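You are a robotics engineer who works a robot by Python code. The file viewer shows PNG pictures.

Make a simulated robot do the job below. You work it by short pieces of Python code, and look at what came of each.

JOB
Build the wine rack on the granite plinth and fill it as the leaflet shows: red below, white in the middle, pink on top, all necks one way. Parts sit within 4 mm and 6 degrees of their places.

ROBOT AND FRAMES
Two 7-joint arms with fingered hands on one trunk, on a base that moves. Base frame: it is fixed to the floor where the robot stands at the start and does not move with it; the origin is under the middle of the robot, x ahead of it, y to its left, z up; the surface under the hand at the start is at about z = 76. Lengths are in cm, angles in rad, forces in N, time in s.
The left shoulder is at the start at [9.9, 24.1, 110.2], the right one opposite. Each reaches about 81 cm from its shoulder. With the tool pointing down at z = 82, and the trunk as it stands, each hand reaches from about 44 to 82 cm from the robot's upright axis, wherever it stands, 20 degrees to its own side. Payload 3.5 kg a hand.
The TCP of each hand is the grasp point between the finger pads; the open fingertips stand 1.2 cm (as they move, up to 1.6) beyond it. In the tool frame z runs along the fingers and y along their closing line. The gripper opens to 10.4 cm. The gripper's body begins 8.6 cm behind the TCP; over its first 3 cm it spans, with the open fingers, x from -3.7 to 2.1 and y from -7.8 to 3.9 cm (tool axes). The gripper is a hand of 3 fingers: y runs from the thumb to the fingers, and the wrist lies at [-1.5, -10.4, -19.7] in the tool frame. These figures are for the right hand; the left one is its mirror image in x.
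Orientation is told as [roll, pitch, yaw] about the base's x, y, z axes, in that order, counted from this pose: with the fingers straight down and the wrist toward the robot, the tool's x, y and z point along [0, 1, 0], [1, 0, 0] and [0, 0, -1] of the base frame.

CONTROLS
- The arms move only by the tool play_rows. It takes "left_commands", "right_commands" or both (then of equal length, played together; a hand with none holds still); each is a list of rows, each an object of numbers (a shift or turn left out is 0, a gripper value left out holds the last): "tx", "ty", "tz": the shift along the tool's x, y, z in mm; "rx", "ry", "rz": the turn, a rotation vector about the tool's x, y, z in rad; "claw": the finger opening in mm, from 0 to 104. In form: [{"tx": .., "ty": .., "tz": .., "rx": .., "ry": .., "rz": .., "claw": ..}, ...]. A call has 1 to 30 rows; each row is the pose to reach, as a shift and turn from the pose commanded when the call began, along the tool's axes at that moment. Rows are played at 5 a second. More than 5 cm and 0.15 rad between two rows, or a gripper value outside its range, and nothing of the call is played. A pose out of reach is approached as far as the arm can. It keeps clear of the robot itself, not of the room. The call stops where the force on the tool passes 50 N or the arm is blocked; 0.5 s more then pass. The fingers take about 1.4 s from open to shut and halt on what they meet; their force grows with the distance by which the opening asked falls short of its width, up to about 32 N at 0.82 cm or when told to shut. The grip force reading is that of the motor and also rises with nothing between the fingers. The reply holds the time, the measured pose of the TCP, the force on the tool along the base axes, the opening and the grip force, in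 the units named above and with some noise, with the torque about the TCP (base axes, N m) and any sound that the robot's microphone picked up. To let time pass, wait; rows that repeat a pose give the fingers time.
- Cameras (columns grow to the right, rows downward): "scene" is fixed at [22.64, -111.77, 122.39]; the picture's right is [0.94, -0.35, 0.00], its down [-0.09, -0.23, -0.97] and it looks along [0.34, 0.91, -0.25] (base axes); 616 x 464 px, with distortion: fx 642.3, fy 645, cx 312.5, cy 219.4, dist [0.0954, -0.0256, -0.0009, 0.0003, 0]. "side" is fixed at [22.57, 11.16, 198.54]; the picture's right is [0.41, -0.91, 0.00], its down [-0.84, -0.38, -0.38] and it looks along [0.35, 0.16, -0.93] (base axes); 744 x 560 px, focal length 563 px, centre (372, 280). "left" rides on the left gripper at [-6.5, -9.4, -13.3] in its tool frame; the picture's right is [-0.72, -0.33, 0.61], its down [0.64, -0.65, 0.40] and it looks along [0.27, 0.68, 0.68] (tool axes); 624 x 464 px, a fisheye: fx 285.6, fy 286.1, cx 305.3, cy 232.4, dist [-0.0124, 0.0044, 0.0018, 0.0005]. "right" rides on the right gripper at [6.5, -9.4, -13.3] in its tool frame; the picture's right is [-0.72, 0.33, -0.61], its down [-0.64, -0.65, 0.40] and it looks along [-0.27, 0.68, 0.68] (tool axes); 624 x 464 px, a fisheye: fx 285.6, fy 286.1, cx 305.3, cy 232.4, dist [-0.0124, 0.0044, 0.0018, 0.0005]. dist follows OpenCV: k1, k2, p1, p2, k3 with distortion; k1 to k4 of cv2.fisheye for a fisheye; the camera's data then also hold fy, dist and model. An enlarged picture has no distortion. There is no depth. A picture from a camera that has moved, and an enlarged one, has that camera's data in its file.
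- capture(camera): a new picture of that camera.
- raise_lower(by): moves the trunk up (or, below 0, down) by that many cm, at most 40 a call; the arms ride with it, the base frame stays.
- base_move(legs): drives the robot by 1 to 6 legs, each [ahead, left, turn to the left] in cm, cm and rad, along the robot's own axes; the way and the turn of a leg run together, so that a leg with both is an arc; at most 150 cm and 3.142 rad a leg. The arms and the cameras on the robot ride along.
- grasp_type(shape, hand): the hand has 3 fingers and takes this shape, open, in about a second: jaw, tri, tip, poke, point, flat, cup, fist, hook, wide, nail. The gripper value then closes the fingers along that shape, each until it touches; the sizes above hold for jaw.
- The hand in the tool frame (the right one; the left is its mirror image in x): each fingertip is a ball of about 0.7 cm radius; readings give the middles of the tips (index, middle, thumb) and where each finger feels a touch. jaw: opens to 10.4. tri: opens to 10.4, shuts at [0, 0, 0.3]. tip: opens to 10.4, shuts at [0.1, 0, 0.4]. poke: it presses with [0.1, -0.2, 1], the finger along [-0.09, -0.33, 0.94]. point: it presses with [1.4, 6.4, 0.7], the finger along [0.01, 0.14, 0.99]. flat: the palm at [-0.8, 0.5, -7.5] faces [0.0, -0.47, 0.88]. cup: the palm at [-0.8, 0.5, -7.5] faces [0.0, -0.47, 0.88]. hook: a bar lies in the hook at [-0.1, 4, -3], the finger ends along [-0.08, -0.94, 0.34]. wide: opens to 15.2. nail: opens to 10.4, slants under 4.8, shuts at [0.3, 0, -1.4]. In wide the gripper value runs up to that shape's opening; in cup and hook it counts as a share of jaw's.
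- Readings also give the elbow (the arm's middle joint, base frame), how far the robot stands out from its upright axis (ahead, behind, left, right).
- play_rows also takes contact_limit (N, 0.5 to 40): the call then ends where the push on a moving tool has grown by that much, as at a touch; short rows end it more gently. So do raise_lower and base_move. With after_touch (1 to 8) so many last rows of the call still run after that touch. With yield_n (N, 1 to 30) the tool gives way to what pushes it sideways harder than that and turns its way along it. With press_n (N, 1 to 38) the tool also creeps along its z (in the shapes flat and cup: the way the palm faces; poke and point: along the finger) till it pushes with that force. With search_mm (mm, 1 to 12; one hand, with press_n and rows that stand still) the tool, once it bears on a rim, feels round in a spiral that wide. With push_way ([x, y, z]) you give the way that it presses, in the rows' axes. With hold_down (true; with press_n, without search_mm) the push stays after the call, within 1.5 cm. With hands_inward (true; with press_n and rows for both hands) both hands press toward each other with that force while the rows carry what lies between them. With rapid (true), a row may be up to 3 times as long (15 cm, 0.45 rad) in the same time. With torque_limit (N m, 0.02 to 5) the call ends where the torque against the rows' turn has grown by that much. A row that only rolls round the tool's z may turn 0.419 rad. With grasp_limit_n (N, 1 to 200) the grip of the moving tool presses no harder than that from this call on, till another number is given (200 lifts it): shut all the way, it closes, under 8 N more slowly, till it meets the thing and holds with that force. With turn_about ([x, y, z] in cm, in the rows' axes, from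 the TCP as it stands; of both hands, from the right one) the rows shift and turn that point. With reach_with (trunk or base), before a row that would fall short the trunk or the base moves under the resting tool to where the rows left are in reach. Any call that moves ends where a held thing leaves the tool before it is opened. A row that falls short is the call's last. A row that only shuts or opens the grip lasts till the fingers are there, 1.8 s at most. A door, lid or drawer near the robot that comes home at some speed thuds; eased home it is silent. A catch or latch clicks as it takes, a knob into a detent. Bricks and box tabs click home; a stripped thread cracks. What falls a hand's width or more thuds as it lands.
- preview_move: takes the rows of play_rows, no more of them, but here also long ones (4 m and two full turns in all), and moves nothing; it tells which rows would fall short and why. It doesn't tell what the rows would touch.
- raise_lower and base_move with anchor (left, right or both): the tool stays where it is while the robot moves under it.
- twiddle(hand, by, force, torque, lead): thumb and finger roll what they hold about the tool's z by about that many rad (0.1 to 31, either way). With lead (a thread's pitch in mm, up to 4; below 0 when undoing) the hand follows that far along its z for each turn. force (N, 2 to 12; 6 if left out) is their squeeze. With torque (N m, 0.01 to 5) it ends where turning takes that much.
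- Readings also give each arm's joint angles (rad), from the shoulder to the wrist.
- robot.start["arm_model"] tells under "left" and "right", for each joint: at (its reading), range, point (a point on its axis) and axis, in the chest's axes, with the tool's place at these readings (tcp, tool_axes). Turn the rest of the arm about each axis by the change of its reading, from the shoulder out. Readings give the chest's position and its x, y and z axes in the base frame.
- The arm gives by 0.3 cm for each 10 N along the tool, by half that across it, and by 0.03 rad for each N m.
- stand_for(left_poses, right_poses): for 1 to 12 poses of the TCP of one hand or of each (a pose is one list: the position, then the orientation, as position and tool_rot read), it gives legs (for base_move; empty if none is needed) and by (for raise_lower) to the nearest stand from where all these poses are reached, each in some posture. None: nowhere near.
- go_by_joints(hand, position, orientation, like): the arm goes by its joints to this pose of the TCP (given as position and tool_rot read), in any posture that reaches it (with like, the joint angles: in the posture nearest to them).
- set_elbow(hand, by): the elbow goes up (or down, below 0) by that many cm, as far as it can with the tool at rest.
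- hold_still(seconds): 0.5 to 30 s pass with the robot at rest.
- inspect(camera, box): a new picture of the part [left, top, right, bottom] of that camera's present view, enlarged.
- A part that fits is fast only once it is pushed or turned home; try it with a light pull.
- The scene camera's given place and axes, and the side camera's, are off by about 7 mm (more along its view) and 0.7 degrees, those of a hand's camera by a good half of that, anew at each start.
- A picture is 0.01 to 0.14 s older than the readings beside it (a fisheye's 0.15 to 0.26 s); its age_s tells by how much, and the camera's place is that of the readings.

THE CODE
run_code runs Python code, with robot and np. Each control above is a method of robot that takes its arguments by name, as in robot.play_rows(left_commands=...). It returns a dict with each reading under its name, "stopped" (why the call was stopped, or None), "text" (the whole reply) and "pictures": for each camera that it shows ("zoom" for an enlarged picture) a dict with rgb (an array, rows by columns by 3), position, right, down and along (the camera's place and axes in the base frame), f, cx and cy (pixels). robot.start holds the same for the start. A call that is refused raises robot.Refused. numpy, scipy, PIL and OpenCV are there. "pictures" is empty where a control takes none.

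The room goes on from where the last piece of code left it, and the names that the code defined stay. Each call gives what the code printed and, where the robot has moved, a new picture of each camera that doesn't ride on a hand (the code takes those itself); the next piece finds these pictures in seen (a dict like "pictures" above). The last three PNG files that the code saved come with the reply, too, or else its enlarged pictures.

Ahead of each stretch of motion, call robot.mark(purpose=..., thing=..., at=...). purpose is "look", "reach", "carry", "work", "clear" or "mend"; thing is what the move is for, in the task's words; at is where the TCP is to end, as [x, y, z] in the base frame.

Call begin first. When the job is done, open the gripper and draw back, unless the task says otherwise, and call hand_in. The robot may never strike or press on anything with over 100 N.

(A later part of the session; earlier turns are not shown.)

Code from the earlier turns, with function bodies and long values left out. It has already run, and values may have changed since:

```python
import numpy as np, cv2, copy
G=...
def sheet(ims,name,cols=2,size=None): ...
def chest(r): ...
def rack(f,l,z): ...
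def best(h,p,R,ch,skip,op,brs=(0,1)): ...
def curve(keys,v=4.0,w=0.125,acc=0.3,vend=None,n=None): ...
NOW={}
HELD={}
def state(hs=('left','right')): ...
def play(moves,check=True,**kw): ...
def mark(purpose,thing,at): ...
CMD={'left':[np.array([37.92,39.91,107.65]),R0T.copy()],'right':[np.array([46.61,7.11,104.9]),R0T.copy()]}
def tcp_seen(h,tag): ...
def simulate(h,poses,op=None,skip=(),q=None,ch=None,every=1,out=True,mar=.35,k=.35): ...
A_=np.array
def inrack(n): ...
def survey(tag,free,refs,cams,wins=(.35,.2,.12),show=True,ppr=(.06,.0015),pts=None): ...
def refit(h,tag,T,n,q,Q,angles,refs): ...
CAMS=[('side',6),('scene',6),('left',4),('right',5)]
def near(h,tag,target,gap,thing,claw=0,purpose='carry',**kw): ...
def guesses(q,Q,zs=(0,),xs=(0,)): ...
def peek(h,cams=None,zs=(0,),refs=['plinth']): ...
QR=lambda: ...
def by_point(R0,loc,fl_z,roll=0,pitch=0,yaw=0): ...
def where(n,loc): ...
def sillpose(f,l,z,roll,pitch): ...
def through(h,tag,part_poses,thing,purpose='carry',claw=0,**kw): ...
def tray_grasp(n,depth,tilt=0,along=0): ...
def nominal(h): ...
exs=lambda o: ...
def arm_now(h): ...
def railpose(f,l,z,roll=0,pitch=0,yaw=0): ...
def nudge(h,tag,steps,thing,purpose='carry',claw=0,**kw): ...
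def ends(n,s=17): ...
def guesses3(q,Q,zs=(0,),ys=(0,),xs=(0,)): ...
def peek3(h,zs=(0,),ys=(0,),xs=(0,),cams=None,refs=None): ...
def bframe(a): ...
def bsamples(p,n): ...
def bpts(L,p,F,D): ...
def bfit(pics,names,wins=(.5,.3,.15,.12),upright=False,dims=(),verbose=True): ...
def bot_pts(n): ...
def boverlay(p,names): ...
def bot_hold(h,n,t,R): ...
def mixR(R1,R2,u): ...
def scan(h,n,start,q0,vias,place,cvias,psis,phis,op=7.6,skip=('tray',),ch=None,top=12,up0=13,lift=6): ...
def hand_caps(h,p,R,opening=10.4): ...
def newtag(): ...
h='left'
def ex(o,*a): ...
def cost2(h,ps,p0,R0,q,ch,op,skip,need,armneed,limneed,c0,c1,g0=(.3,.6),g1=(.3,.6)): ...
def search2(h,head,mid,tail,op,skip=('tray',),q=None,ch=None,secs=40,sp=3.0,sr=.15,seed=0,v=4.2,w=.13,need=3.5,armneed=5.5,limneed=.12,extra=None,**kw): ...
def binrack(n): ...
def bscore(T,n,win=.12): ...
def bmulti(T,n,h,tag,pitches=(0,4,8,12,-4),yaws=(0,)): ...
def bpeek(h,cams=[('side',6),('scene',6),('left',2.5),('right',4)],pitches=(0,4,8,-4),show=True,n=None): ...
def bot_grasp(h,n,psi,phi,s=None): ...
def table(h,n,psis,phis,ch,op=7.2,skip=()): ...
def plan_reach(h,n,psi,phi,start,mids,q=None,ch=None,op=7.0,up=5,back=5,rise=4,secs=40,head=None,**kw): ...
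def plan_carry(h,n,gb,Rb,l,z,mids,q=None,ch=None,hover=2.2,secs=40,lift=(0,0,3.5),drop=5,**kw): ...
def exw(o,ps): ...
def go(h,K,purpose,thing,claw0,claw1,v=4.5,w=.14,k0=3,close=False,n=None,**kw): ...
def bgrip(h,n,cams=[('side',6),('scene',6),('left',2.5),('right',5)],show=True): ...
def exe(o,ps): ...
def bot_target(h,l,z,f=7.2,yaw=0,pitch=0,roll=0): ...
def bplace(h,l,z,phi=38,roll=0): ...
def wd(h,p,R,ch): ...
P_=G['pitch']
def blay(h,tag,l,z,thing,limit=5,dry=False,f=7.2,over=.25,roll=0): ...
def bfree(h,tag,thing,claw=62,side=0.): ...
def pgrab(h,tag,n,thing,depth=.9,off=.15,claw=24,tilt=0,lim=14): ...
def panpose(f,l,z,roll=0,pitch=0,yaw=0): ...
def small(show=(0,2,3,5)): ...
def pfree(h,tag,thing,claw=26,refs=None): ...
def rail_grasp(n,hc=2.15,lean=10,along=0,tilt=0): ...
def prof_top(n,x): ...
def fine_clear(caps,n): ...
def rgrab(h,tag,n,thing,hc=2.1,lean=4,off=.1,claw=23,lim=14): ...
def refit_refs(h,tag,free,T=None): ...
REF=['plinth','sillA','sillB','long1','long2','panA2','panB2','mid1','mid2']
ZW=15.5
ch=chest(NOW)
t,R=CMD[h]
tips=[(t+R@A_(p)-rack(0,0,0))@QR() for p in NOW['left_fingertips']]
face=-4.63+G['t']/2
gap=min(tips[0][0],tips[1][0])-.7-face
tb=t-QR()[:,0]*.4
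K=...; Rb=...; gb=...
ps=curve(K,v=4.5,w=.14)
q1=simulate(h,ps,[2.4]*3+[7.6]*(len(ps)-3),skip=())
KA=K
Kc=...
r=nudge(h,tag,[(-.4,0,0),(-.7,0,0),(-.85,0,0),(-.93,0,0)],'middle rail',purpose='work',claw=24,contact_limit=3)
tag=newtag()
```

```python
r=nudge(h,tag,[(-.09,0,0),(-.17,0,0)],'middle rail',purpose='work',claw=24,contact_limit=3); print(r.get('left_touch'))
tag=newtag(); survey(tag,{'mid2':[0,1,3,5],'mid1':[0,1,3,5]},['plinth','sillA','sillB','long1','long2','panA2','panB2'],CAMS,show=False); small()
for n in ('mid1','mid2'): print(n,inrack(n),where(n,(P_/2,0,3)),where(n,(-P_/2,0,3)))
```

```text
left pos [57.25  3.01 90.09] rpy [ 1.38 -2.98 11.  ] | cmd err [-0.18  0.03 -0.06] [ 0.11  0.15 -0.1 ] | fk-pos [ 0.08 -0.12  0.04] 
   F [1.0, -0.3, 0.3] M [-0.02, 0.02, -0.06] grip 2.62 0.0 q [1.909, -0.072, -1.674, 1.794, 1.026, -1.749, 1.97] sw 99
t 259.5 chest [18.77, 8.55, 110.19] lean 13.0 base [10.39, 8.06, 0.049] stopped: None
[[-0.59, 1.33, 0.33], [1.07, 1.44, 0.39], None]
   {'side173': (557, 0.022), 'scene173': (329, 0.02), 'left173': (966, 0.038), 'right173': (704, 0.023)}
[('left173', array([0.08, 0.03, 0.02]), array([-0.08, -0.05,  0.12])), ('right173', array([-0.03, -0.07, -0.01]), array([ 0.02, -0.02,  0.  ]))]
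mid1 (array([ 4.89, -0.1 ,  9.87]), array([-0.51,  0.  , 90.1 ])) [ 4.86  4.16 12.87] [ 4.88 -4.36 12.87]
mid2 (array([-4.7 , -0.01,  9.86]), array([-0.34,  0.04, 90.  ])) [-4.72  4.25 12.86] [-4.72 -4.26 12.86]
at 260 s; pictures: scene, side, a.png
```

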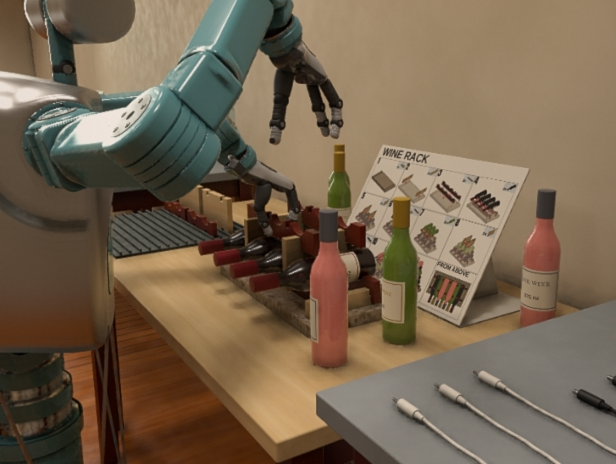

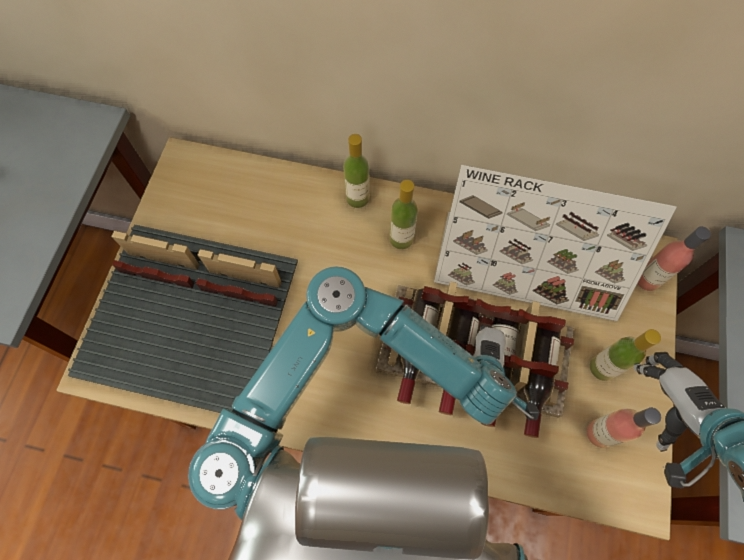

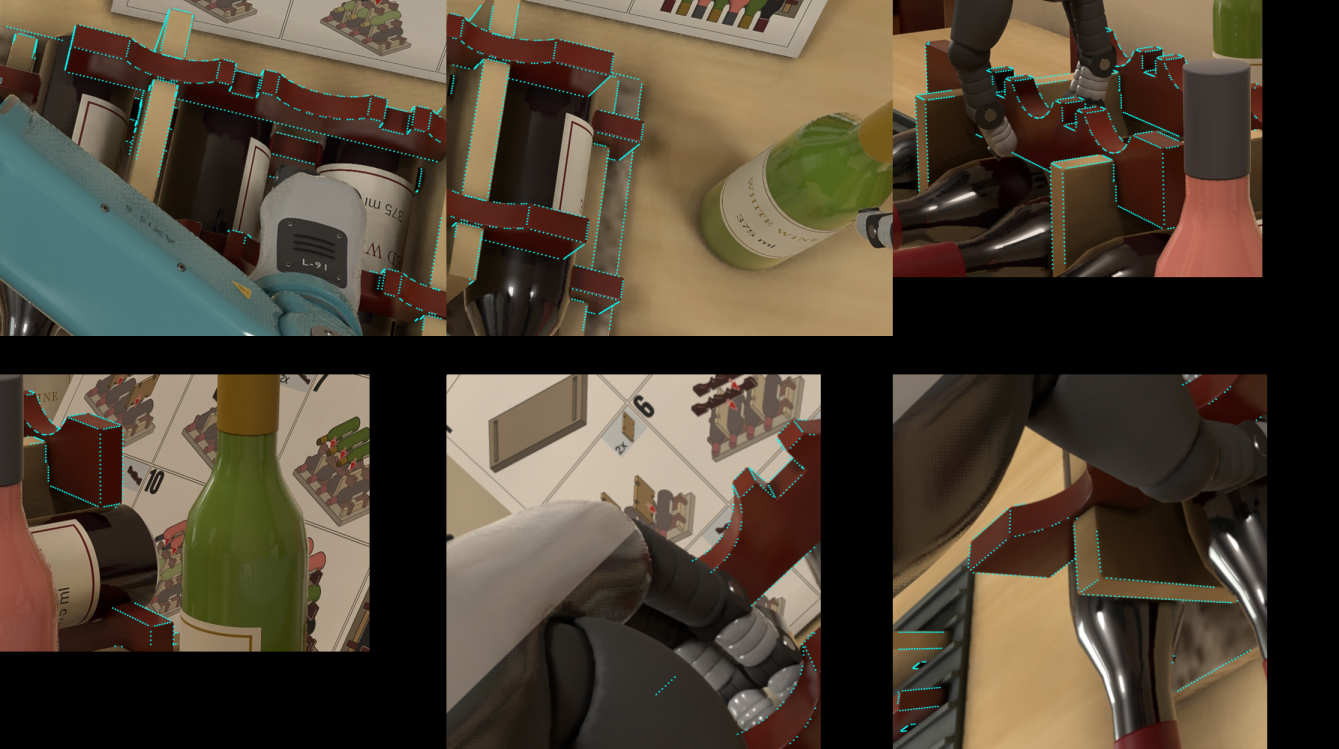

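```python
CMD[h]=list(tcp_seen(h,tag)); t,R=CMD[h]; tb=t+QR()[:,0]*.6
ps=[(t+QR()[:,0]*.35,R)]+curve([(tb,R),(tb+[0,0,7],R)]+KA[2:],v=4.5,w=.14)
cl=[24]*4+[78]*(len(ps)-4); simulate(h,ps,[c/10 for c in cl],skip=(),out=False); print(simulate.W)
mark('reach','white bottle',ps[-1][0])
r=play({h:(ps+[ps[-1]]*2,cl+[0,0])},grasp_limit_n=200); state([h]); print(r.get(h+'_touch'),r[h+'_fingertips'])
tag=bgrip(h,'g2')
```

```text
{'arm': (10.1, 'panA1'), 'hand': (0.1, 'mid2'), 'held': (99, ''), 'short': 0, 'lim': 0.28, 'sw': 89, 'n': 18}
left pos [81.28 29.67 84.92] rpy [-49.56  -0.23  41.83] | cmd err [ 0.05 -0.05  0.35] [ 0.48  0.12 -0.17] | fk-pos [ 0.02 -0.03 -0.02] 
   F [2.6, 0.0, 1.0] M [0.0, -0.05, -0.05] grip 4.49 32.2 q [1.461, 0.73, -1.51, 1.555, 0.363, -0.771, 2.32] sw 87
t 265.4 chest [18.77, 8.54, 110.19] lean 13.0 base [10.39, 8.06, 0.049] stopped: None
[[-0.59, 2.82, 0.41], [1.09, 2.84, 0.43], [0.04, -2.98, 0.22]] [[-0.51, 3.12, 0.43], [1.23, 3.14, 0.35], [0.05, -3.42, 0.31]]
g2 [81.19 29.73 75.84] [0. 0. 1.] sd [0.02 0.02 0.02 0.02 0.01] {'side': (93, 96), 'scene': (64, 79), 'left': (17, 37), 'right': (81, 102)}
in hand: tilt 40.4, s 9.03 off axis [-0.06 -0.02  0.07] [-0.76  0.01 -0.65]
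at 265 s; pictures: scene, side, a.png
```

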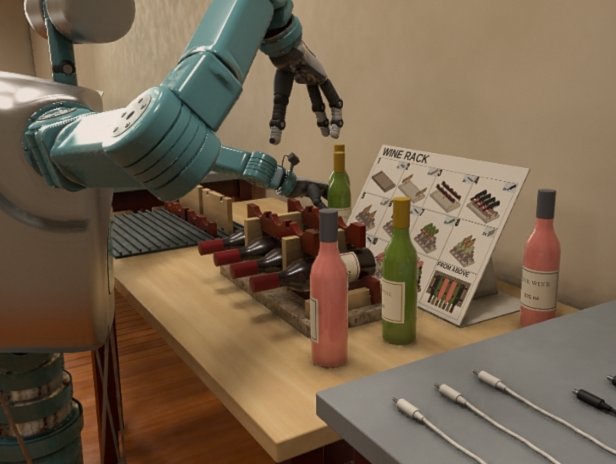

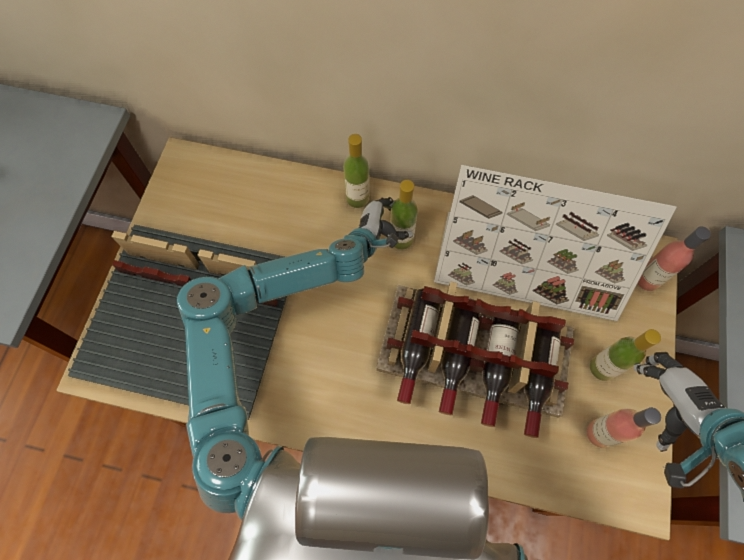

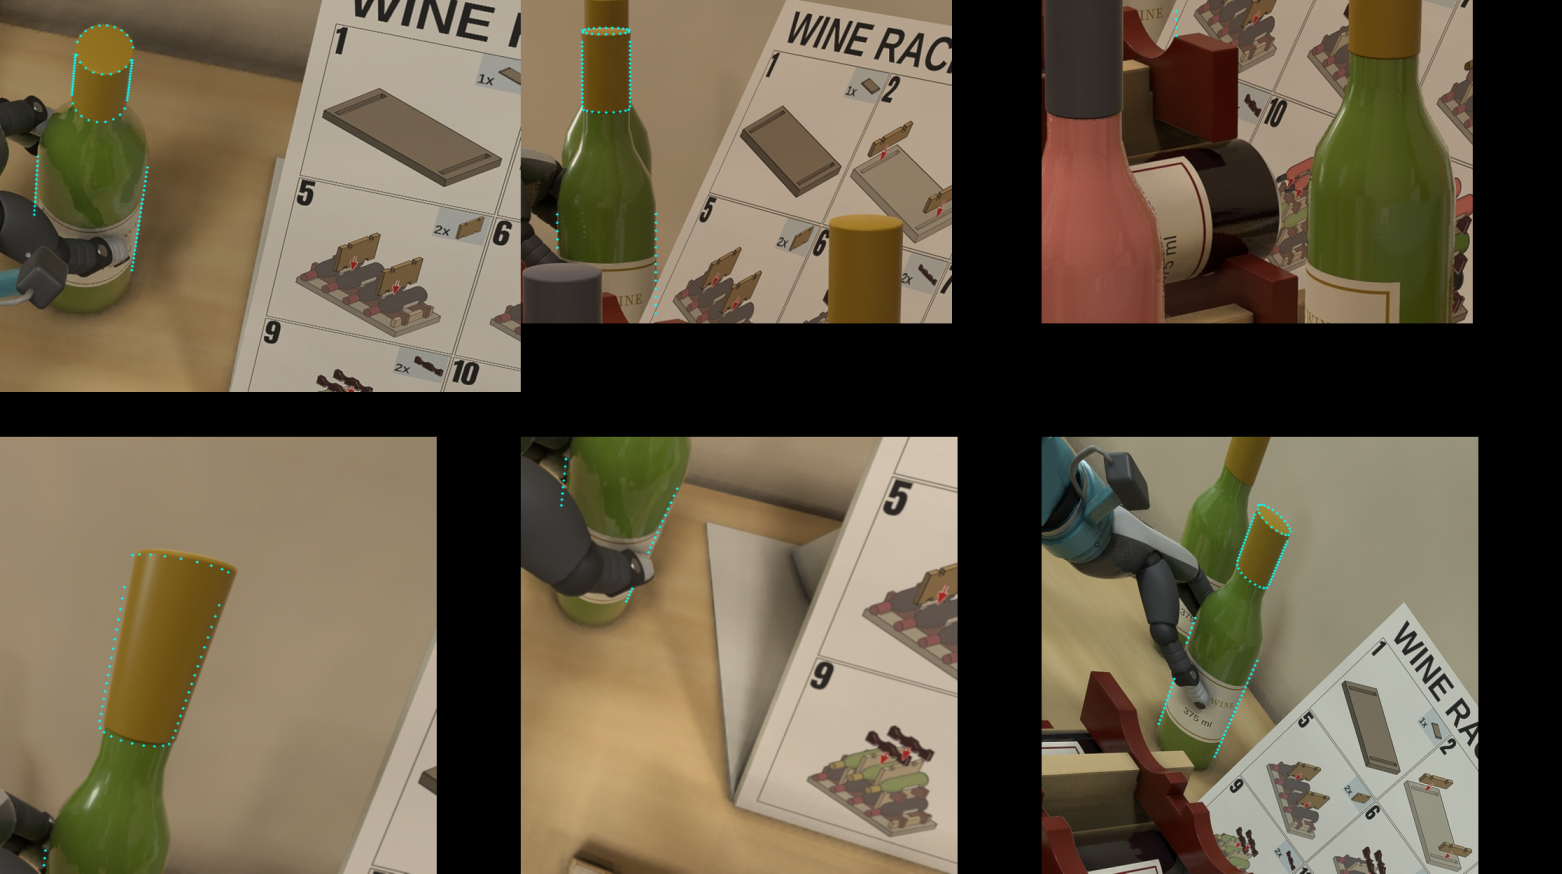

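```python
t,R=CMD[h]
Kc,tp=plan_carry(h,'g2',t,R,-.04,ZW,[(76,30,97,.15),(68,22,104,.55),(63,8,104,.9)],secs=60,extra=exe,limneed=.15,hover=2.4,need=5.0,lift=(-.3,0,3.5))
simulate(h,curve(Kc,v=4.0,w=.125),5.2); print(simulate.W)
```

```text
cost 7.5 -> 7.1 in 70 rounds {'hand': 5.8, 'held': -1.1, 'arm': 9.7, 'body': 17.4} {'hand': 2.9, 'held': 0.9, 'arm': 16.5, 'body': 10.0}
   via [77.  25.9 96.4] [-35. -14.  22.]
   via [ 71.1  18.1 101.1] [ -7. -23. -17.]
   via [ 67.9  12.9 103.3] [ 15. -23. -42.]
1 [81.2 29.6 85.6] sw 87 [ 1.48  0.74 -1.51  1.57  0.38 -0.78  2.31] (10.7, 'panA1') (5.8, 'g1') (-0.4, 'table') 
2 [80.8 29.4 87.3] sw 87 [ 1.52  0.75 -1.52  1.61  0.42 -0.81  2.27] (11.7, 'mid1') (6.2, 'g1') (1.4, 'table') 
3 [80.  28.6 89.8] sw 88 [ 1.58  0.78 -1.54  1.68  0.47 -0.84  2.18] (12.5, 'mid1') (6.7, 'leaflet') (3.8, 'table') 
4 [78.9 27.6 92. ] sw 89 [ 1.65  0.79 -1.56  1.74  0.52 -0.85  2.07] (13.5, 'mid1') (7.0, 'leaflet') (5.4, 'leaflet') 
5 [77.9 26.5 93.8] sw 90 [ 1.71  0.8  -1.59  1.78  0.56 -0.87  1.97] (14.4, 'mid1') (6.7, 'leaflet') (5.3, 'leaflet') 
6 [76.9 25.4 95.3] sw 91 [ 1.77  0.8  -1.61  1.82  0.6  -0.87  1.86] (15.3, 'mid1') (6.1, 'leaflet') (5.2, 'leaflet') 
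7 [75.9 24.2 96.6] sw 92 [ 1.82  0.8  -1.63  1.86  0.64 -0.87  1.76] (15.9, 'mid2') (6.1, 'leaflet') (5.2, 'leaflet') 
8 [74.9 23.  97.7] sw 93 [ 1.88  0.79 -1.65  1.89  0.68 -0.87  1.66] (16.4, 'mid2') (6.7, 'leaflet') (5.2, 'leaflet') 
9 [73.9 21.7 98.7] sw 94 [ 1.92  0.77 -1.67  1.91  0.71 -0.87  1.56] (16.9, 'mid2') (6.9, 'mid1') (5.2, 'leaflet') 
10 [73.  20.4 99.6] sw 95 [ 1.97  0.75 -1.69  1.93  0.75 -0.87  1.47] (17.3, 'mid2') (6.6, 'mid1') (5.4, 'leaflet') 
11 [ 72.   19.1 100.3] sw 96 [ 2.01  0.73 -1.71  1.95  0.78 -0.87  1.38] (17.7, 'mid2') (6.6, 'mid1') (5.8, 'leaflet') 
12 [ 71.   17.8 101.1] sw 98 [ 2.06  0.7  -1.72  1.97  0.8  -0.87  1.29] (18.1, 'mid2') (6.8, 'mid1') (6.4, 'leaflet') 
13 [ 70.1  16.4 101.7] sw 99 [ 2.09  0.67 -1.74  1.99  0.82 -0.87  1.21] (18.4, 'mid2') (7.2, 'mid1') (6.8, 'mid1') 
14 [ 69.2  15.  102.1] sw 101 [ 2.13  0.64 -1.75  2.    0.83 -0.87  1.14] (18.6, 'mid2') (7.5, 'mid1') (6.8, 'mid1') 
15 [ 68.2  13.6 102.3] sw 103 [ 2.16  0.6  -1.77  2.02  0.84 -0.87  1.06] (18.8, 'mid2') (7.8, 'mid1') (6.8, 'mid1') 
16 [ 67.3  12.3 102.4] sw 105 [ 2.19  0.56 -1.78  2.03  0.86 -0.86  0.99] (18.9, 'mid2') (7.9, 'mid1') (6.7, 'mid1') 
17 [ 66.3  10.9 102.3] sw 107 [ 2.22  0.52 -1.8   2.04  0.87 -0.85  0.91] (19.0, 'mid2') (8.0, 'mid1') (6.5, 'mid1') 
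18 [ 65.3   9.6 102.1] sw 109 [ 2.25  0.48 -1.82  2.04  0.89 -0.85  0.84] (19.1, 'mid2') (8.1, 'mid1') (6.3, 'mid1') 
19 [ 64.3   8.3 101.8] sw 112 [ 2.27  0.43 -1.84  2.05  0.92 -0.84  0.76] (19.1, 'mid2') (8.1, 'mid1') (6.0, 'mid1') 
20 [ 63.3   6.9 101.2] sw 114 [ 2.3   0.38 -1.85  2.05  0.93 -0.83  0.69] (19.1, 'mid2') (8.1, 'mid1') (5.6, 'mid1') 
21 [ 62.3   5.7 100.4] sw 116 [ 2.31  0.32 -1.87  2.05  0.94 -0.82  0.62] (18.9, 'mid2') (7.7, 'mid2') (5.0, 'mid1') 
22 [61.6  4.7 99.3] sw 118 [ 2.31  0.28 -1.89  2.05  0.93 -0.82  0.58] (18.4, 'mid2') (6.5, 'mid2') (4.1, 'mid1') 
23 [61.1  4.  97.7] sw 119 [ 2.3   0.24 -1.91  2.05  0.9  -0.82  0.57] (17.3, 'mid2') (4.7, 'mid2') (2.7, 'mid1') 
24 [60.9  3.8 96.5] sw 118 [ 2.27  0.23 -1.92  2.05  0.86 -0.83  0.58] (16.2, 'mid2') (3.4, 'mid2') (1.5, 'mid1') 
25 [60.9  3.8 95.9] sw 118 [ 2.26  0.22 -1.93  2.05  0.84 -0.83  0.59] (15.8, 'mid2') (2.9, 'mid2') (0.9, 'mid1') 
{'arm': (10.7, 'panA1'), 'hand': (2.9, 'mid2'), 'held': (-0.4, 'table'), 'short': 0, 'lim': 0.46, 'sw': 119, 'n': 25}
at 265 s; pictures: none, as the robot has not moved
```

```python
r=go(h,Kc,'carry','white bottle',0,0,v=4.0,w=.125)
tag=bpeek(h,pitches=(0,4,-4,8))
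```

```text
left pos [60.77  3.99 95.8 ] rpy [ 40.74  -0.29 -80.39] | cmd err [-0.1   0.23 -0.12] [-0.23 -0.34  0.26] | fk-pos [ 0.12 -0.08  0.02] 
   F [-0.2, -0.2, -6.5] M [0.04, -0.02, 0.01] grip 4.23 32.1 q [2.264, 0.225, -1.932, 2.068, 0.817, -0.84, 0.616] sw 119
t 270.7 chest [18.93, 8.55, 110.08] lean 13.2 base [10.39, 8.07, 0.049] stopped: None
[[-0.64, 2.67, 0.36], [1.03, 2.8, 0.36], [0.05, -2.93, 0.2]] [[-0.61, 3.08, 0.44], [1.11, 3.2, 0.37], [0.05, -3.42, 0.31]]
[(208, 320), (159, 255), (219, 322), (123, 208)]
   {'side175': (452, 0.023), 'scene175': (270, 0.02), 'left175': (350, 0.027), 'right175': (488, 0.021)}
g2 [69.58  5.53 95.66] [-0.99 -0.17 -0.01] sd [0.01 0.01 0.01 0.01 0.01] {'side': (68, 85), 'scene': (90, 97), 'left': (22, 62), 'right': (40, 74)}
g2 base [ 7.05  0.27 17.55] rear rail [ 0.27 17.51] front rail [ 0.28 17.38] yaw -0.1 pitch -0.8
in hand: tilt 40.0, s 8.97 off axis [ 0.16  0.11 -0.19]
at 271 s; pictures: scene, side, a.png
```

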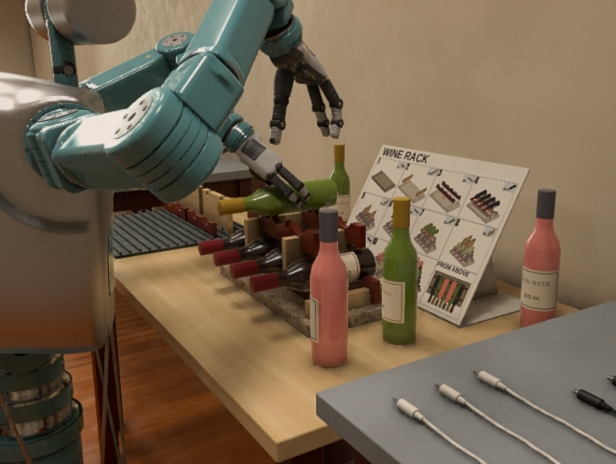

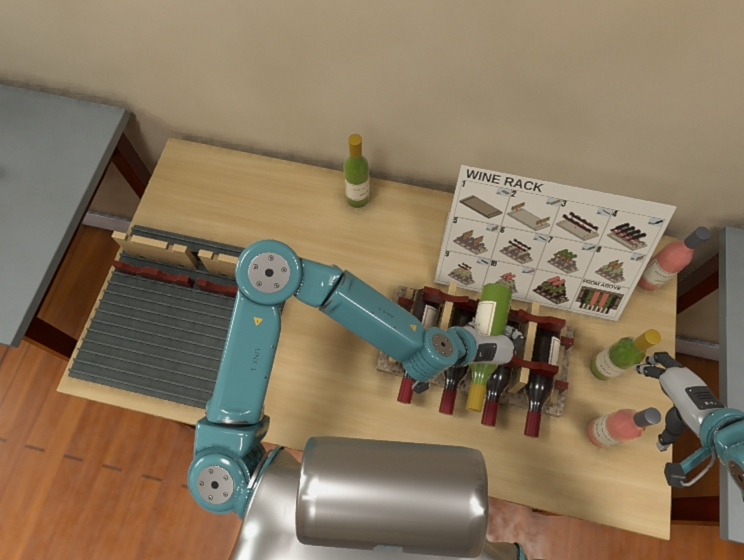

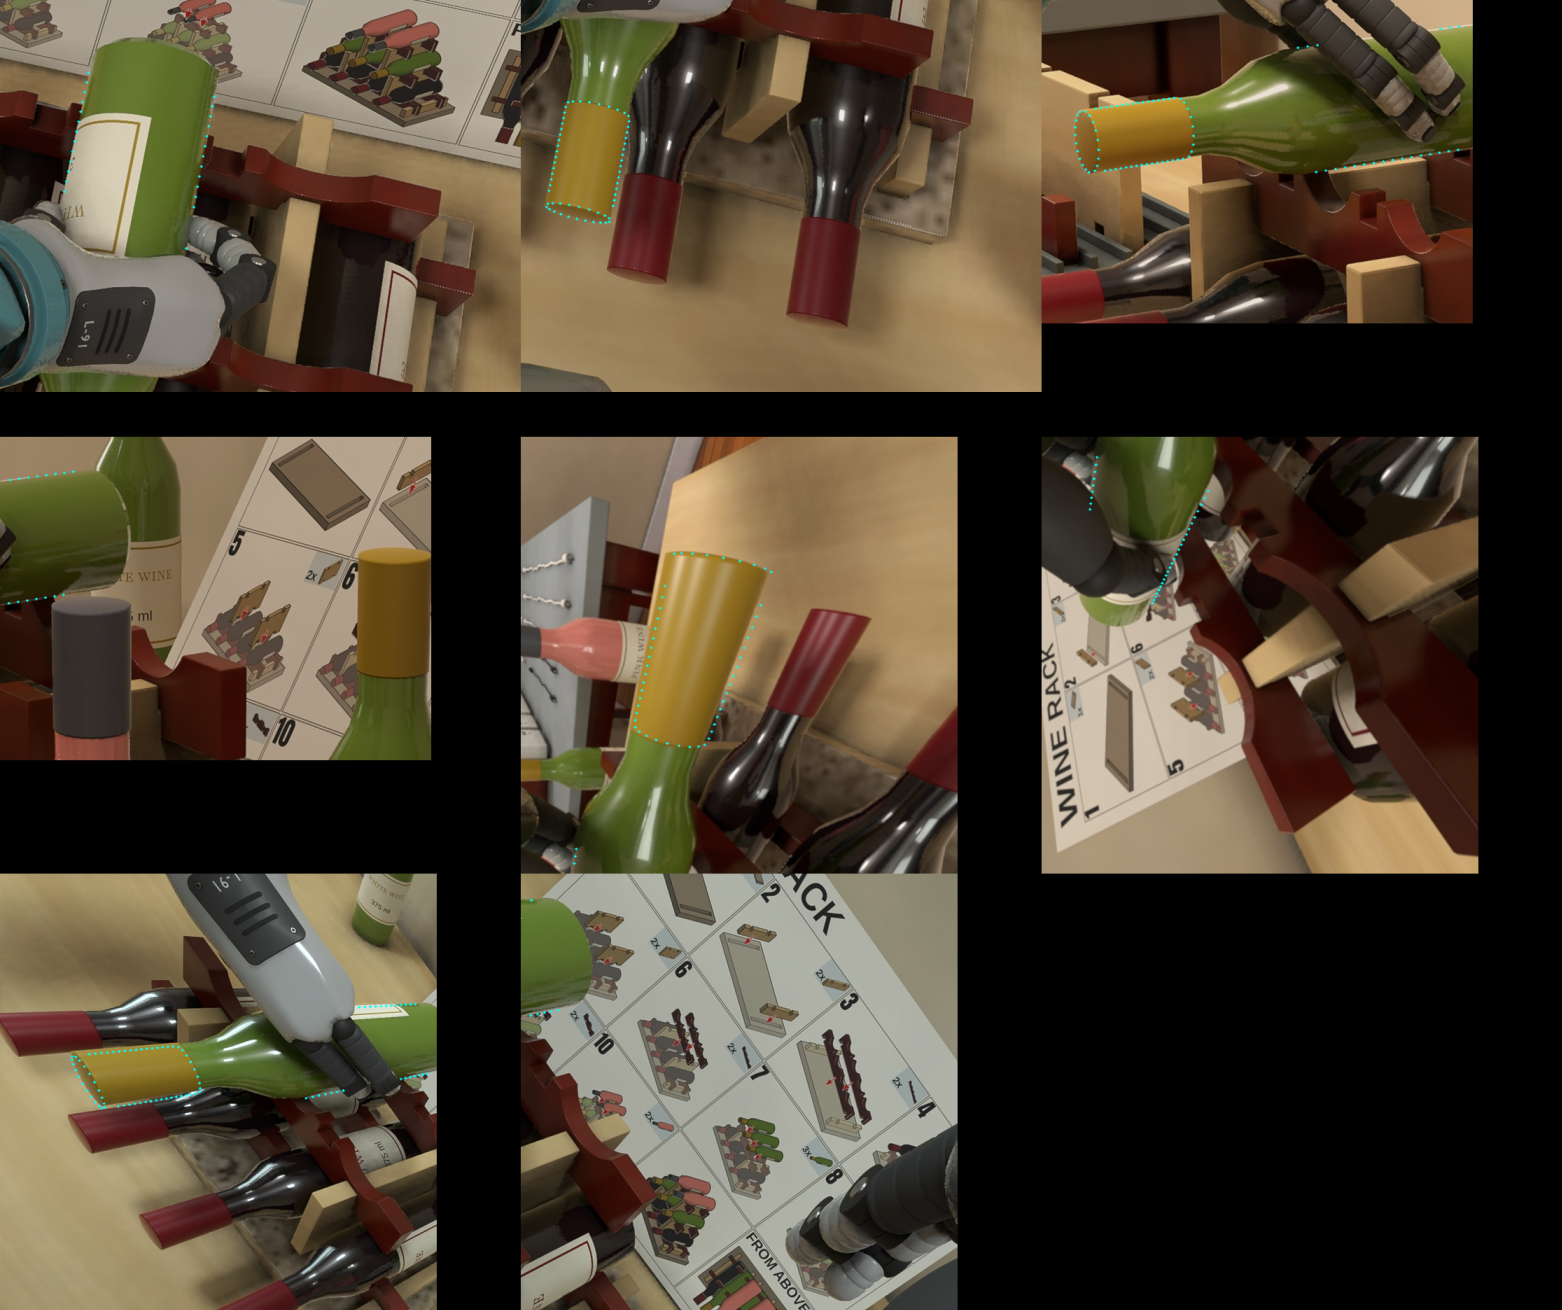

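```python
r=blay(h,tag,-.05,ZW,'white bottle',over=.15)
tag=bpeek(h,pitches=(0,3),show=False); sheet([boverlay(p,['g2']) for p in bpeek.T][:3],'a.png',3,size=.5)
```

```text
{'arm': (13.8, 'mid2'), 'hand': (1.4, 'mid2'), 'held': (-1.6, 'mid1'), 'short': 0, 'lim': 0.44, 'sw': 118, 'n': 8}
left pos [60.92  3.62 93.87] rpy [ 40.05   0.   -80.5 ] | cmd err [-0.04 -0.01  0.15] [ 0.01 -0.03 -0.24] | fk-pos [ 0.04 -0.03 -0.01] 
   F [0.3, -0.1, -2.6] M [-0.04, -0.01, 0.05] grip 4.23 32.1 q [2.203, 0.204, -1.958, 2.04, 0.761, -0.831, 0.63] sw 118
t 272.7 chest [18.6, 8.58, 110.45] lean 12.9 base [10.39, 8.06, 0.049] stopped: None
[[-0.64, 2.72, 0.47], [1.0, 2.8, 0.44], [0.1, -2.87, 0.28]]
[(259, 349), (259, 349)]
   {'side176': (464, 0.027), 'scene176': (210, 0.018), 'left176': (333, 0.022), 'right176': (594, 0.024)}
g2 [69.81  5.16 93.63] [-0.99 -0.16  0.  ] sd [0.01 0.01 0.01 0.01 0.01] {'side': (70, 87), 'scene': (79, 92), 'left': (74, 81), 'right': (70, 88)}
g2 base [ 7.22 -0.13 15.51] rear rail [-0.12 15.52] front rail [-0.04 15.53] yaw -0.5 pitch 0.1
in hand: tilt 40.2, s 8.98 off axis [ 0.09  0.1  -0.11]
at 273 s; pictures: scene, side, a.png
```

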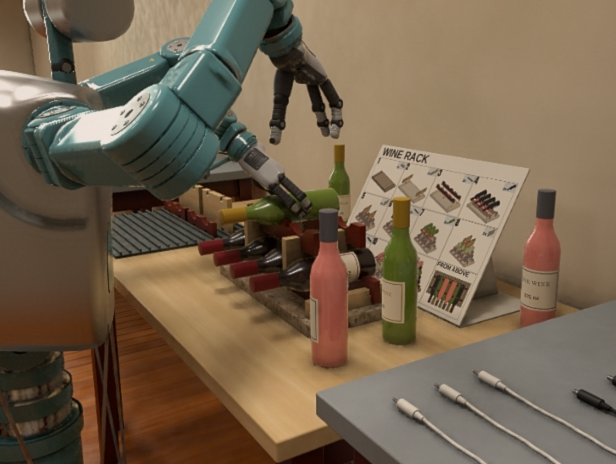

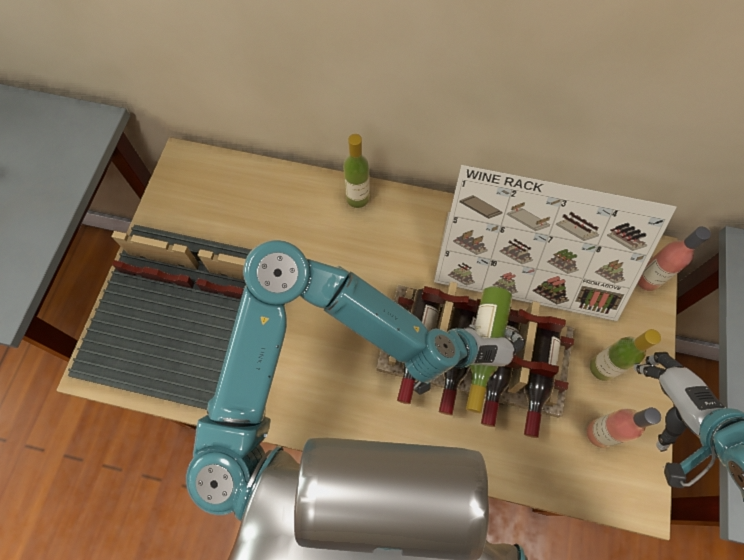

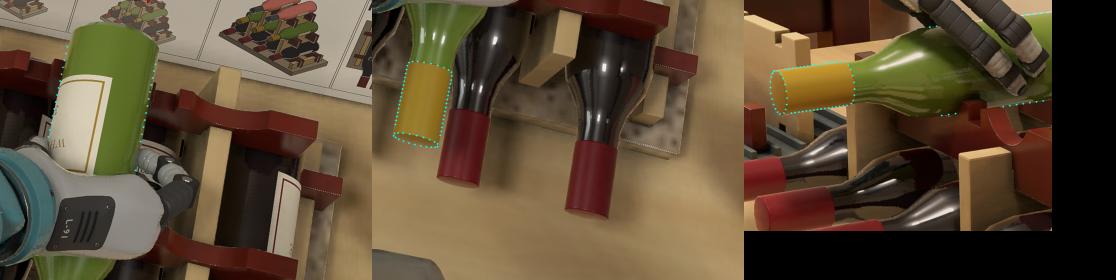

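```python
tag=bfree(h,tag,'white bottle',68); sheet([boverlay(p,['g2']) for p in bpeek.T][:3],'a.png',3,size=.5)
t,R=CMD[h]
K,gb,Rb=plan_reach(h,'g1',-30,36,(t,R),[(65,16,104,.3),(72,34,100,.75),(77,48,91,1.0)],secs=60,limneed=.15,v=4.5,w=.14,seed=1,extra=exw,rise=2.5,back=5,up=5.5,op=7)
ps=curve(K,v=4.5,w=.14); q1=simulate(h,ps,7.4,skip=(),every=2); print(simulate.W); KA=K
bot_hold(h,'g1',gb,Rb); tp,tR=bot_target(h,P_-.05,ZW,roll=9); hov=tp+[0,0,2.4]
mid=[(A_(m[:3],float),mixR(Rb,tR,m[3])) for m in [(82,42,97,.15),(72,28,103,.55),(63,16,103,.9)]]
Kc=search2(h,[(gb,Rb),(gb+[0,0,3.5],Rb)],mid,[(hov+[0,0,4],tR),(hov,tR)],5.2,q=q1,secs=60,v=4.0,w=.125,extra=exw,need=4.5)
simulate(h,curve(Kc,v=4.0,w=.125),5.2,q=q1,every=2); print(simulate.W); HELD.pop(h)
```

```text
left pos [61.07  3.64 93.71] rpy [ 39.99   0.11 -80.73] | cmd err [ 0.11  0.01 -0.07] [ 0.07  0.1  -0.2 ] | fk-pos [-0.09 -0.07  0.04] 
   F [-0.4, -1.4, -0.6] M [-0.01, 0.01, -0.02] grip 6.88 0.1 q [2.199, 0.204, -1.958, 2.037, 0.761, -0.829, 0.628] sw 118
t 274.2 chest [18.58, 8.58, 110.45] lean 12.9 base [10.39, 8.06, 0.049] stopped: None
None [[-0.6, 4.05, 0.39], [1.12, 4.16, 0.35], [0.04, -4.2, 0.28]]
[(242, 344)]
   {'side177': (463, 0.025), 'scene177': (208, 0.018), 'left177': (327, 0.022), 'right177': (588, 0.023)}
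g2 [69.81  5.2  93.59] [-0.99 -0.16  0.  ] sd [0.01 0.01 0.01 0.01 0.01] {'side': (74, 92), 'scene': (83, 89), 'left': (68, 71), 'right': (55, 89)}
g2 base [ 7.22 -0.1  15.48] rear rail [-0.08 15.49] front rail [-0.02 15.51] yaw -0.4 pitch 0.2
cost 19.1 -> 11.8 in 80 rounds {'hand': 0.4, 'held': 99, 'arm': 12.2, 'body': 9.8} {'hand': 0.5, 'held': 99, 'arm': 6.6, 'body': 17.3}
   via [ 64.1   5.  105.5] [ 31. -21. -67.]
   via [ 69.4  30.7 101.7] [-19. -19.   1.]
   via [79.5 50.5 87.9] [-54.   0.  61.]
1 [61.   3.6 94.5] sw 118 [ 2.22  0.21 -1.95  2.04  0.79 -0.82  0.62] (12.8, 'g2') (0.6, 'g2') 
3 [61.8  4.4 99.8] sw 117 [ 2.29  0.29 -1.88  2.04  0.9  -0.8   0.63] (16.8, 'g2') (3.4, 'g2') 
5 [ 63.6   7.4 102.8] sw 111 [ 2.26  0.44 -1.82  2.07  0.85 -0.81  0.8 ] (19.5, 'mid2') (6.2, 'g2') 
7 [ 65.1  11.8 103.6] sw 104 [ 2.2   0.6  -1.77  2.12  0.8  -0.84  0.97] (19.7, 'mid2') (8.0, 'g2') 
9 [ 66.6  17.2 103.3] sw 99 [ 2.14  0.76 -1.74  2.14  0.78 -0.85  1.12] (20.3, 'mid2') (8.1, 'mid1') 
11 [ 68.1  22.9 102.2] sw 96 [ 2.07  0.92 -1.72  2.14  0.77 -0.84  1.26] (21.2, 'mid2') (8.5, 'mid1') 
13 [ 69.8  28.7 100.5] sw 93 [ 1.99  1.04 -1.71  2.1   0.74 -0.81  1.42] (22.3, 'mid2') (10.7, 'mid1') 
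15 [71.8 34.2 98.1] sw 92 [ 1.89  1.12 -1.68  2.03  0.66 -0.77  1.63] (20.4, 'panA1') (10.8, 'g1') 
17 [74.1 39.3 95.3] sw 93 [ 1.77  1.16 -1.65  1.92  0.55 -0.73  1.88] (15.6, 'panA1') (6.9, 'g1') 
19 [76.7 44.  92. ] sw 93 [ 1.64  1.13 -1.6   1.78  0.43 -0.71  2.17] (11.0, 'panA1') (3.9, 'g1') 
21 [80.5 47.2 88.3] sw 93 [ 1.52  1.01 -1.55  1.56  0.35 -0.71  2.43] (6.9, 'panA1') (3.7, 'g1') 
23 [85.3 45.  85.5] sw 91 [ 1.48  0.8  -1.53  1.3   0.32 -0.68  2.5 ] (7.3, 'panA1') (1.0, 'g1') 
25 [87.  44.  84.6] sw 91 [ 1.47  0.72 -1.53  1.18  0.32 -0.64  2.49] (7.0, 'panA1') (0.7, 'g1') 
{'arm': (6.6, 'panA1'), 'hand': (0.6, 'g2'), 'held': (99, ''), 'short': 0, 'lim': 0.37, 'sw': 91, 'n': 25}
cost 8.1 -> 7.7 in 68 rounds {'hand': 5.7, 'held': -1.1, 'arm': 6.6, 'body': 17.3} {'hand': 1.7, 'held': 0.9, 'arm': 16.4, 'body': 12.1}
   via [82.3 34.9 96.6] [-40. -19.  31.]
   via [ 74.2  25.7 100.1] [-13. -31.  -7.]
   via [ 68.5  20.5 103.1] [  9. -35. -35.]
1 [87.  43.9 85.3] sw 91 [ 1.49  0.73 -1.54  1.2   0.34 -0.66  2.48] (7.6, 'panA1') (5.7, 'wall') (-0.4, 'table') 
3 [85.9 41.9 89.3] sw 91 [ 1.57  0.79 -1.57  1.35  0.37 -0.7   2.36] (10.7, 'panA1') (6.9, 'wall') (3.6, 'table') 
5 [83.8 38.3 93. ] sw 93 [ 1.67  0.85 -1.62  1.53  0.38 -0.72  2.19] (13.9, 'panA1') (9.3, 'wall') (7.5, 'table') 
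7 [81.5 34.7 95.7] sw 94 [ 1.77  0.88 -1.68  1.67  0.41 -0.72  2.01] (16.7, 'panA1') (12.1, 'wall') (10.4, 'leaflet') 
9 [78.9 31.2 97.8] sw 96 [ 1.87  0.9  -1.74  1.79  0.44 -0.71  1.83] (18.8, 'mid1') (10.7, 'leaflet') (9.1, 'leaflet') 
11 [75.9 27.7 99.4] sw 98 [ 1.97  0.9  -1.8   1.91  0.47 -0.71  1.65] (18.9, 'mid2') (9.2, 'leaflet') (8.8, 'leaflet') 
13 [ 72.7  24.4 100.9] sw 99 [ 2.06  0.89 -1.85  2.03  0.48 -0.71  1.5 ] (18.8, 'mid2') (9.2, 'mid1') (8.5, 'leaflet') 
15 [ 69.7  21.5 101.8] sw 102 [ 2.14  0.87 -1.9   2.12  0.5  -0.69  1.34] (18.9, 'mid2') (7.8, 'mid1') (7.8, 'mid1') 
17 [ 66.9  18.9 101.8] sw 105 [ 2.23  0.83 -1.96  2.18  0.54 -0.65  1.17] (19.0, 'mid2') (7.2, 'mid1') (6.6, 'mid1') 
19 [ 64.2  16.5 101.2] sw 110 [ 2.33  0.76 -2.03  2.22  0.6  -0.6   1.01] (19.0, 'mid2') (6.8, 'mid1') (5.7, 'mid1') 
21 [61.7 14.1 99.9] sw 117 [ 2.41  0.66 -2.1   2.25  0.65 -0.56  0.87] (18.5, 'mid2') (5.7, 'g2') (4.5, 'mid1') 
23 [60.1 12.5 97.8] sw 120 [ 2.41  0.57 -2.14  2.27  0.64 -0.55  0.81] (17.3, 'mid2') (3.1, 'g2') (2.7, 'mid1') 
25 [59.7 12.2 96. ] sw 120 [ 2.36  0.56 -2.14  2.27  0.58 -0.58  0.81] (15.8, 'mid2') (1.7, 'g2') (0.9, 'mid1') 
{'arm': (7.6, 'panA1'), 'hand': (1.7, 'g2'), 'held': (-0.4, 'table'), 'short': 0, 'lim': 0.24, 'sw': 120, 'n': 25}
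at 274 s; pictures: scene, side, a.png
```

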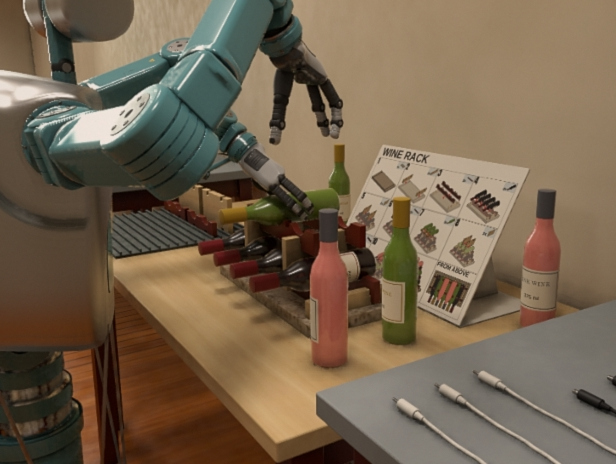

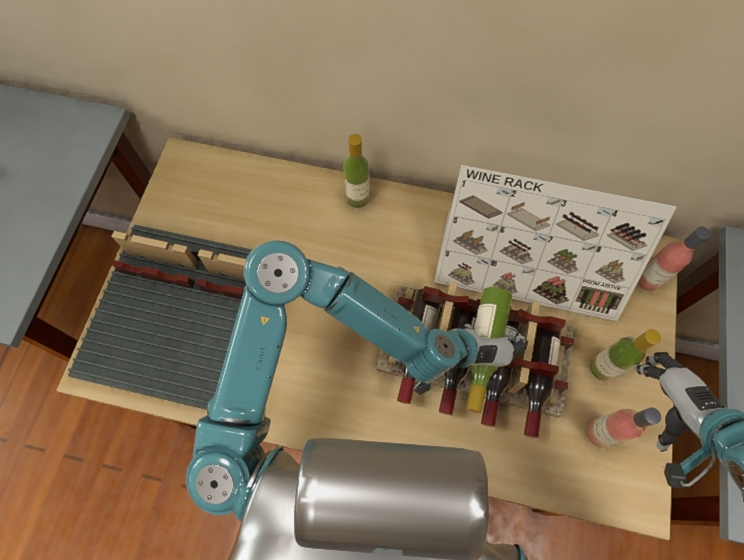

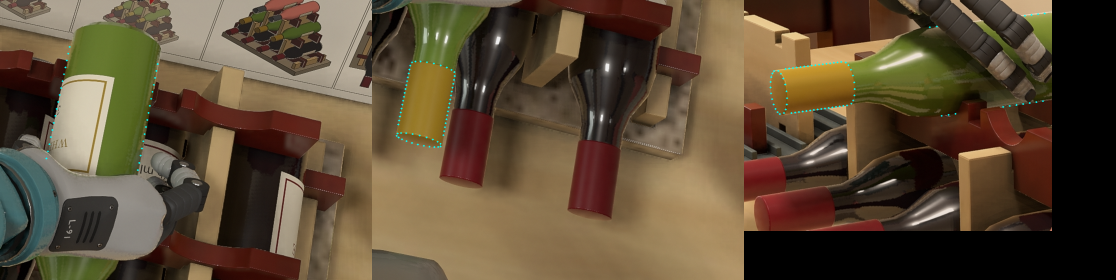

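```python
r=go(h,KA,'reach','white bottle',68,80,close=True)
tag=bgrip(h,'g1')
t,R=CMD[h]; tp,tR=bot_target(h,P_-.05,ZW,roll=9); hov=tp+[0,0,2.4]
Kc=[(t,R),(t+[0,0,3.5],R)]+Kc[2:-2]+[(hov+[0,0,4],tR),(hov,tR)]
simulate(h,curve(Kc,v=4.0,w=.125),5.2,every=4); print(simulate.W)
```

```text
left pos [86.93 44.02 84.7 ] rpy [-53.97   0.06  60.05] | cmd err [-0.07  0.05  0.13] [-0.04  0.05  0.05] | fk-pos [0.03 0.03 0.1 ] 
   F [1.4, 0.0, 0.3] M [-0.04, 0.01, 0.02] grip 4.63 32.0 q [1.487, 0.735, -1.536, 1.21, 0.328, -0.665, 2.492] sw 91
t 281.4 chest [18.79, 8.69, 110.17] lean 13.1 base [10.39, 8.06, 0.049] stopped: None
[[-0.57, 2.93, 0.47], [1.1, 3.02, 0.44], [-0.05, -2.83, 0.28]] [[-0.64, 3.33, 0.41], [1.06, 3.32, 0.45], [0.08, -3.19, 0.32]]
g1 [87.16 44.07 75.89] [-0. -0.  1.] sd [0.02 0.02 0.02 0.03 0.01] {'side': (92, 99), 'scene': (64, 80), 'left': (28, 67), 'right': (82, 101)}
in hand: tilt 36.2, s 8.86 off axis [ 0.05 -0.15 -0.07] [-0.81 -0.   -0.59]
1 [86.9 43.9 85.5] sw 91 [ 1.5   0.74 -1.54  1.23  0.34 -0.68  2.48] (7.7, 'panA1') (5.8, 'wall') (-0.3, 'table') 
5 [83.8 38.3 93. ] sw 93 [ 1.68  0.85 -1.62  1.54  0.39 -0.73  2.19] (14.0, 'panA1') (9.3, 'wall') (7.5, 'table') 
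9 [78.9 31.2 97.8] sw 96 [ 1.88  0.9  -1.74  1.8   0.45 -0.72  1.82] (18.8, 'mid1') (10.7, 'leaflet') (9.0, 'leaflet') 
13 [ 72.8  24.5 100.9] sw 99 [ 2.06  0.89 -1.84  2.03  0.49 -0.72  1.49] (18.8, 'mid2') (9.2, 'mid1') (8.4, 'leaflet') 
17 [ 66.9  19.  101.8] sw 105 [ 2.24  0.83 -1.95  2.19  0.55 -0.66  1.17] (19.0, 'mid2') (7.2, 'mid1') (6.7, 'mid1') 
21 [ 61.6  14.2 100. ] sw 116 [ 2.41  0.66 -2.09  2.26  0.67 -0.57  0.86] (18.6, 'mid2') (5.9, 'g2') (4.5, 'mid1') 
25 [59.6 12.3 96.1] sw 119 [ 2.37  0.57 -2.12  2.29  0.59 -0.59  0.8 ] (16.0, 'mid2') (1.9, 'g2') (0.9, 'mid1') 
{'arm': (7.7, 'panA1'), 'hand': (1.9, 'g2'), 'held': (-0.3, 'table'), 'short': 0, 'lim': 0.22, 'sw': 120, 'n': 25}
at 281 s; pictures: scene, side, a.png
```

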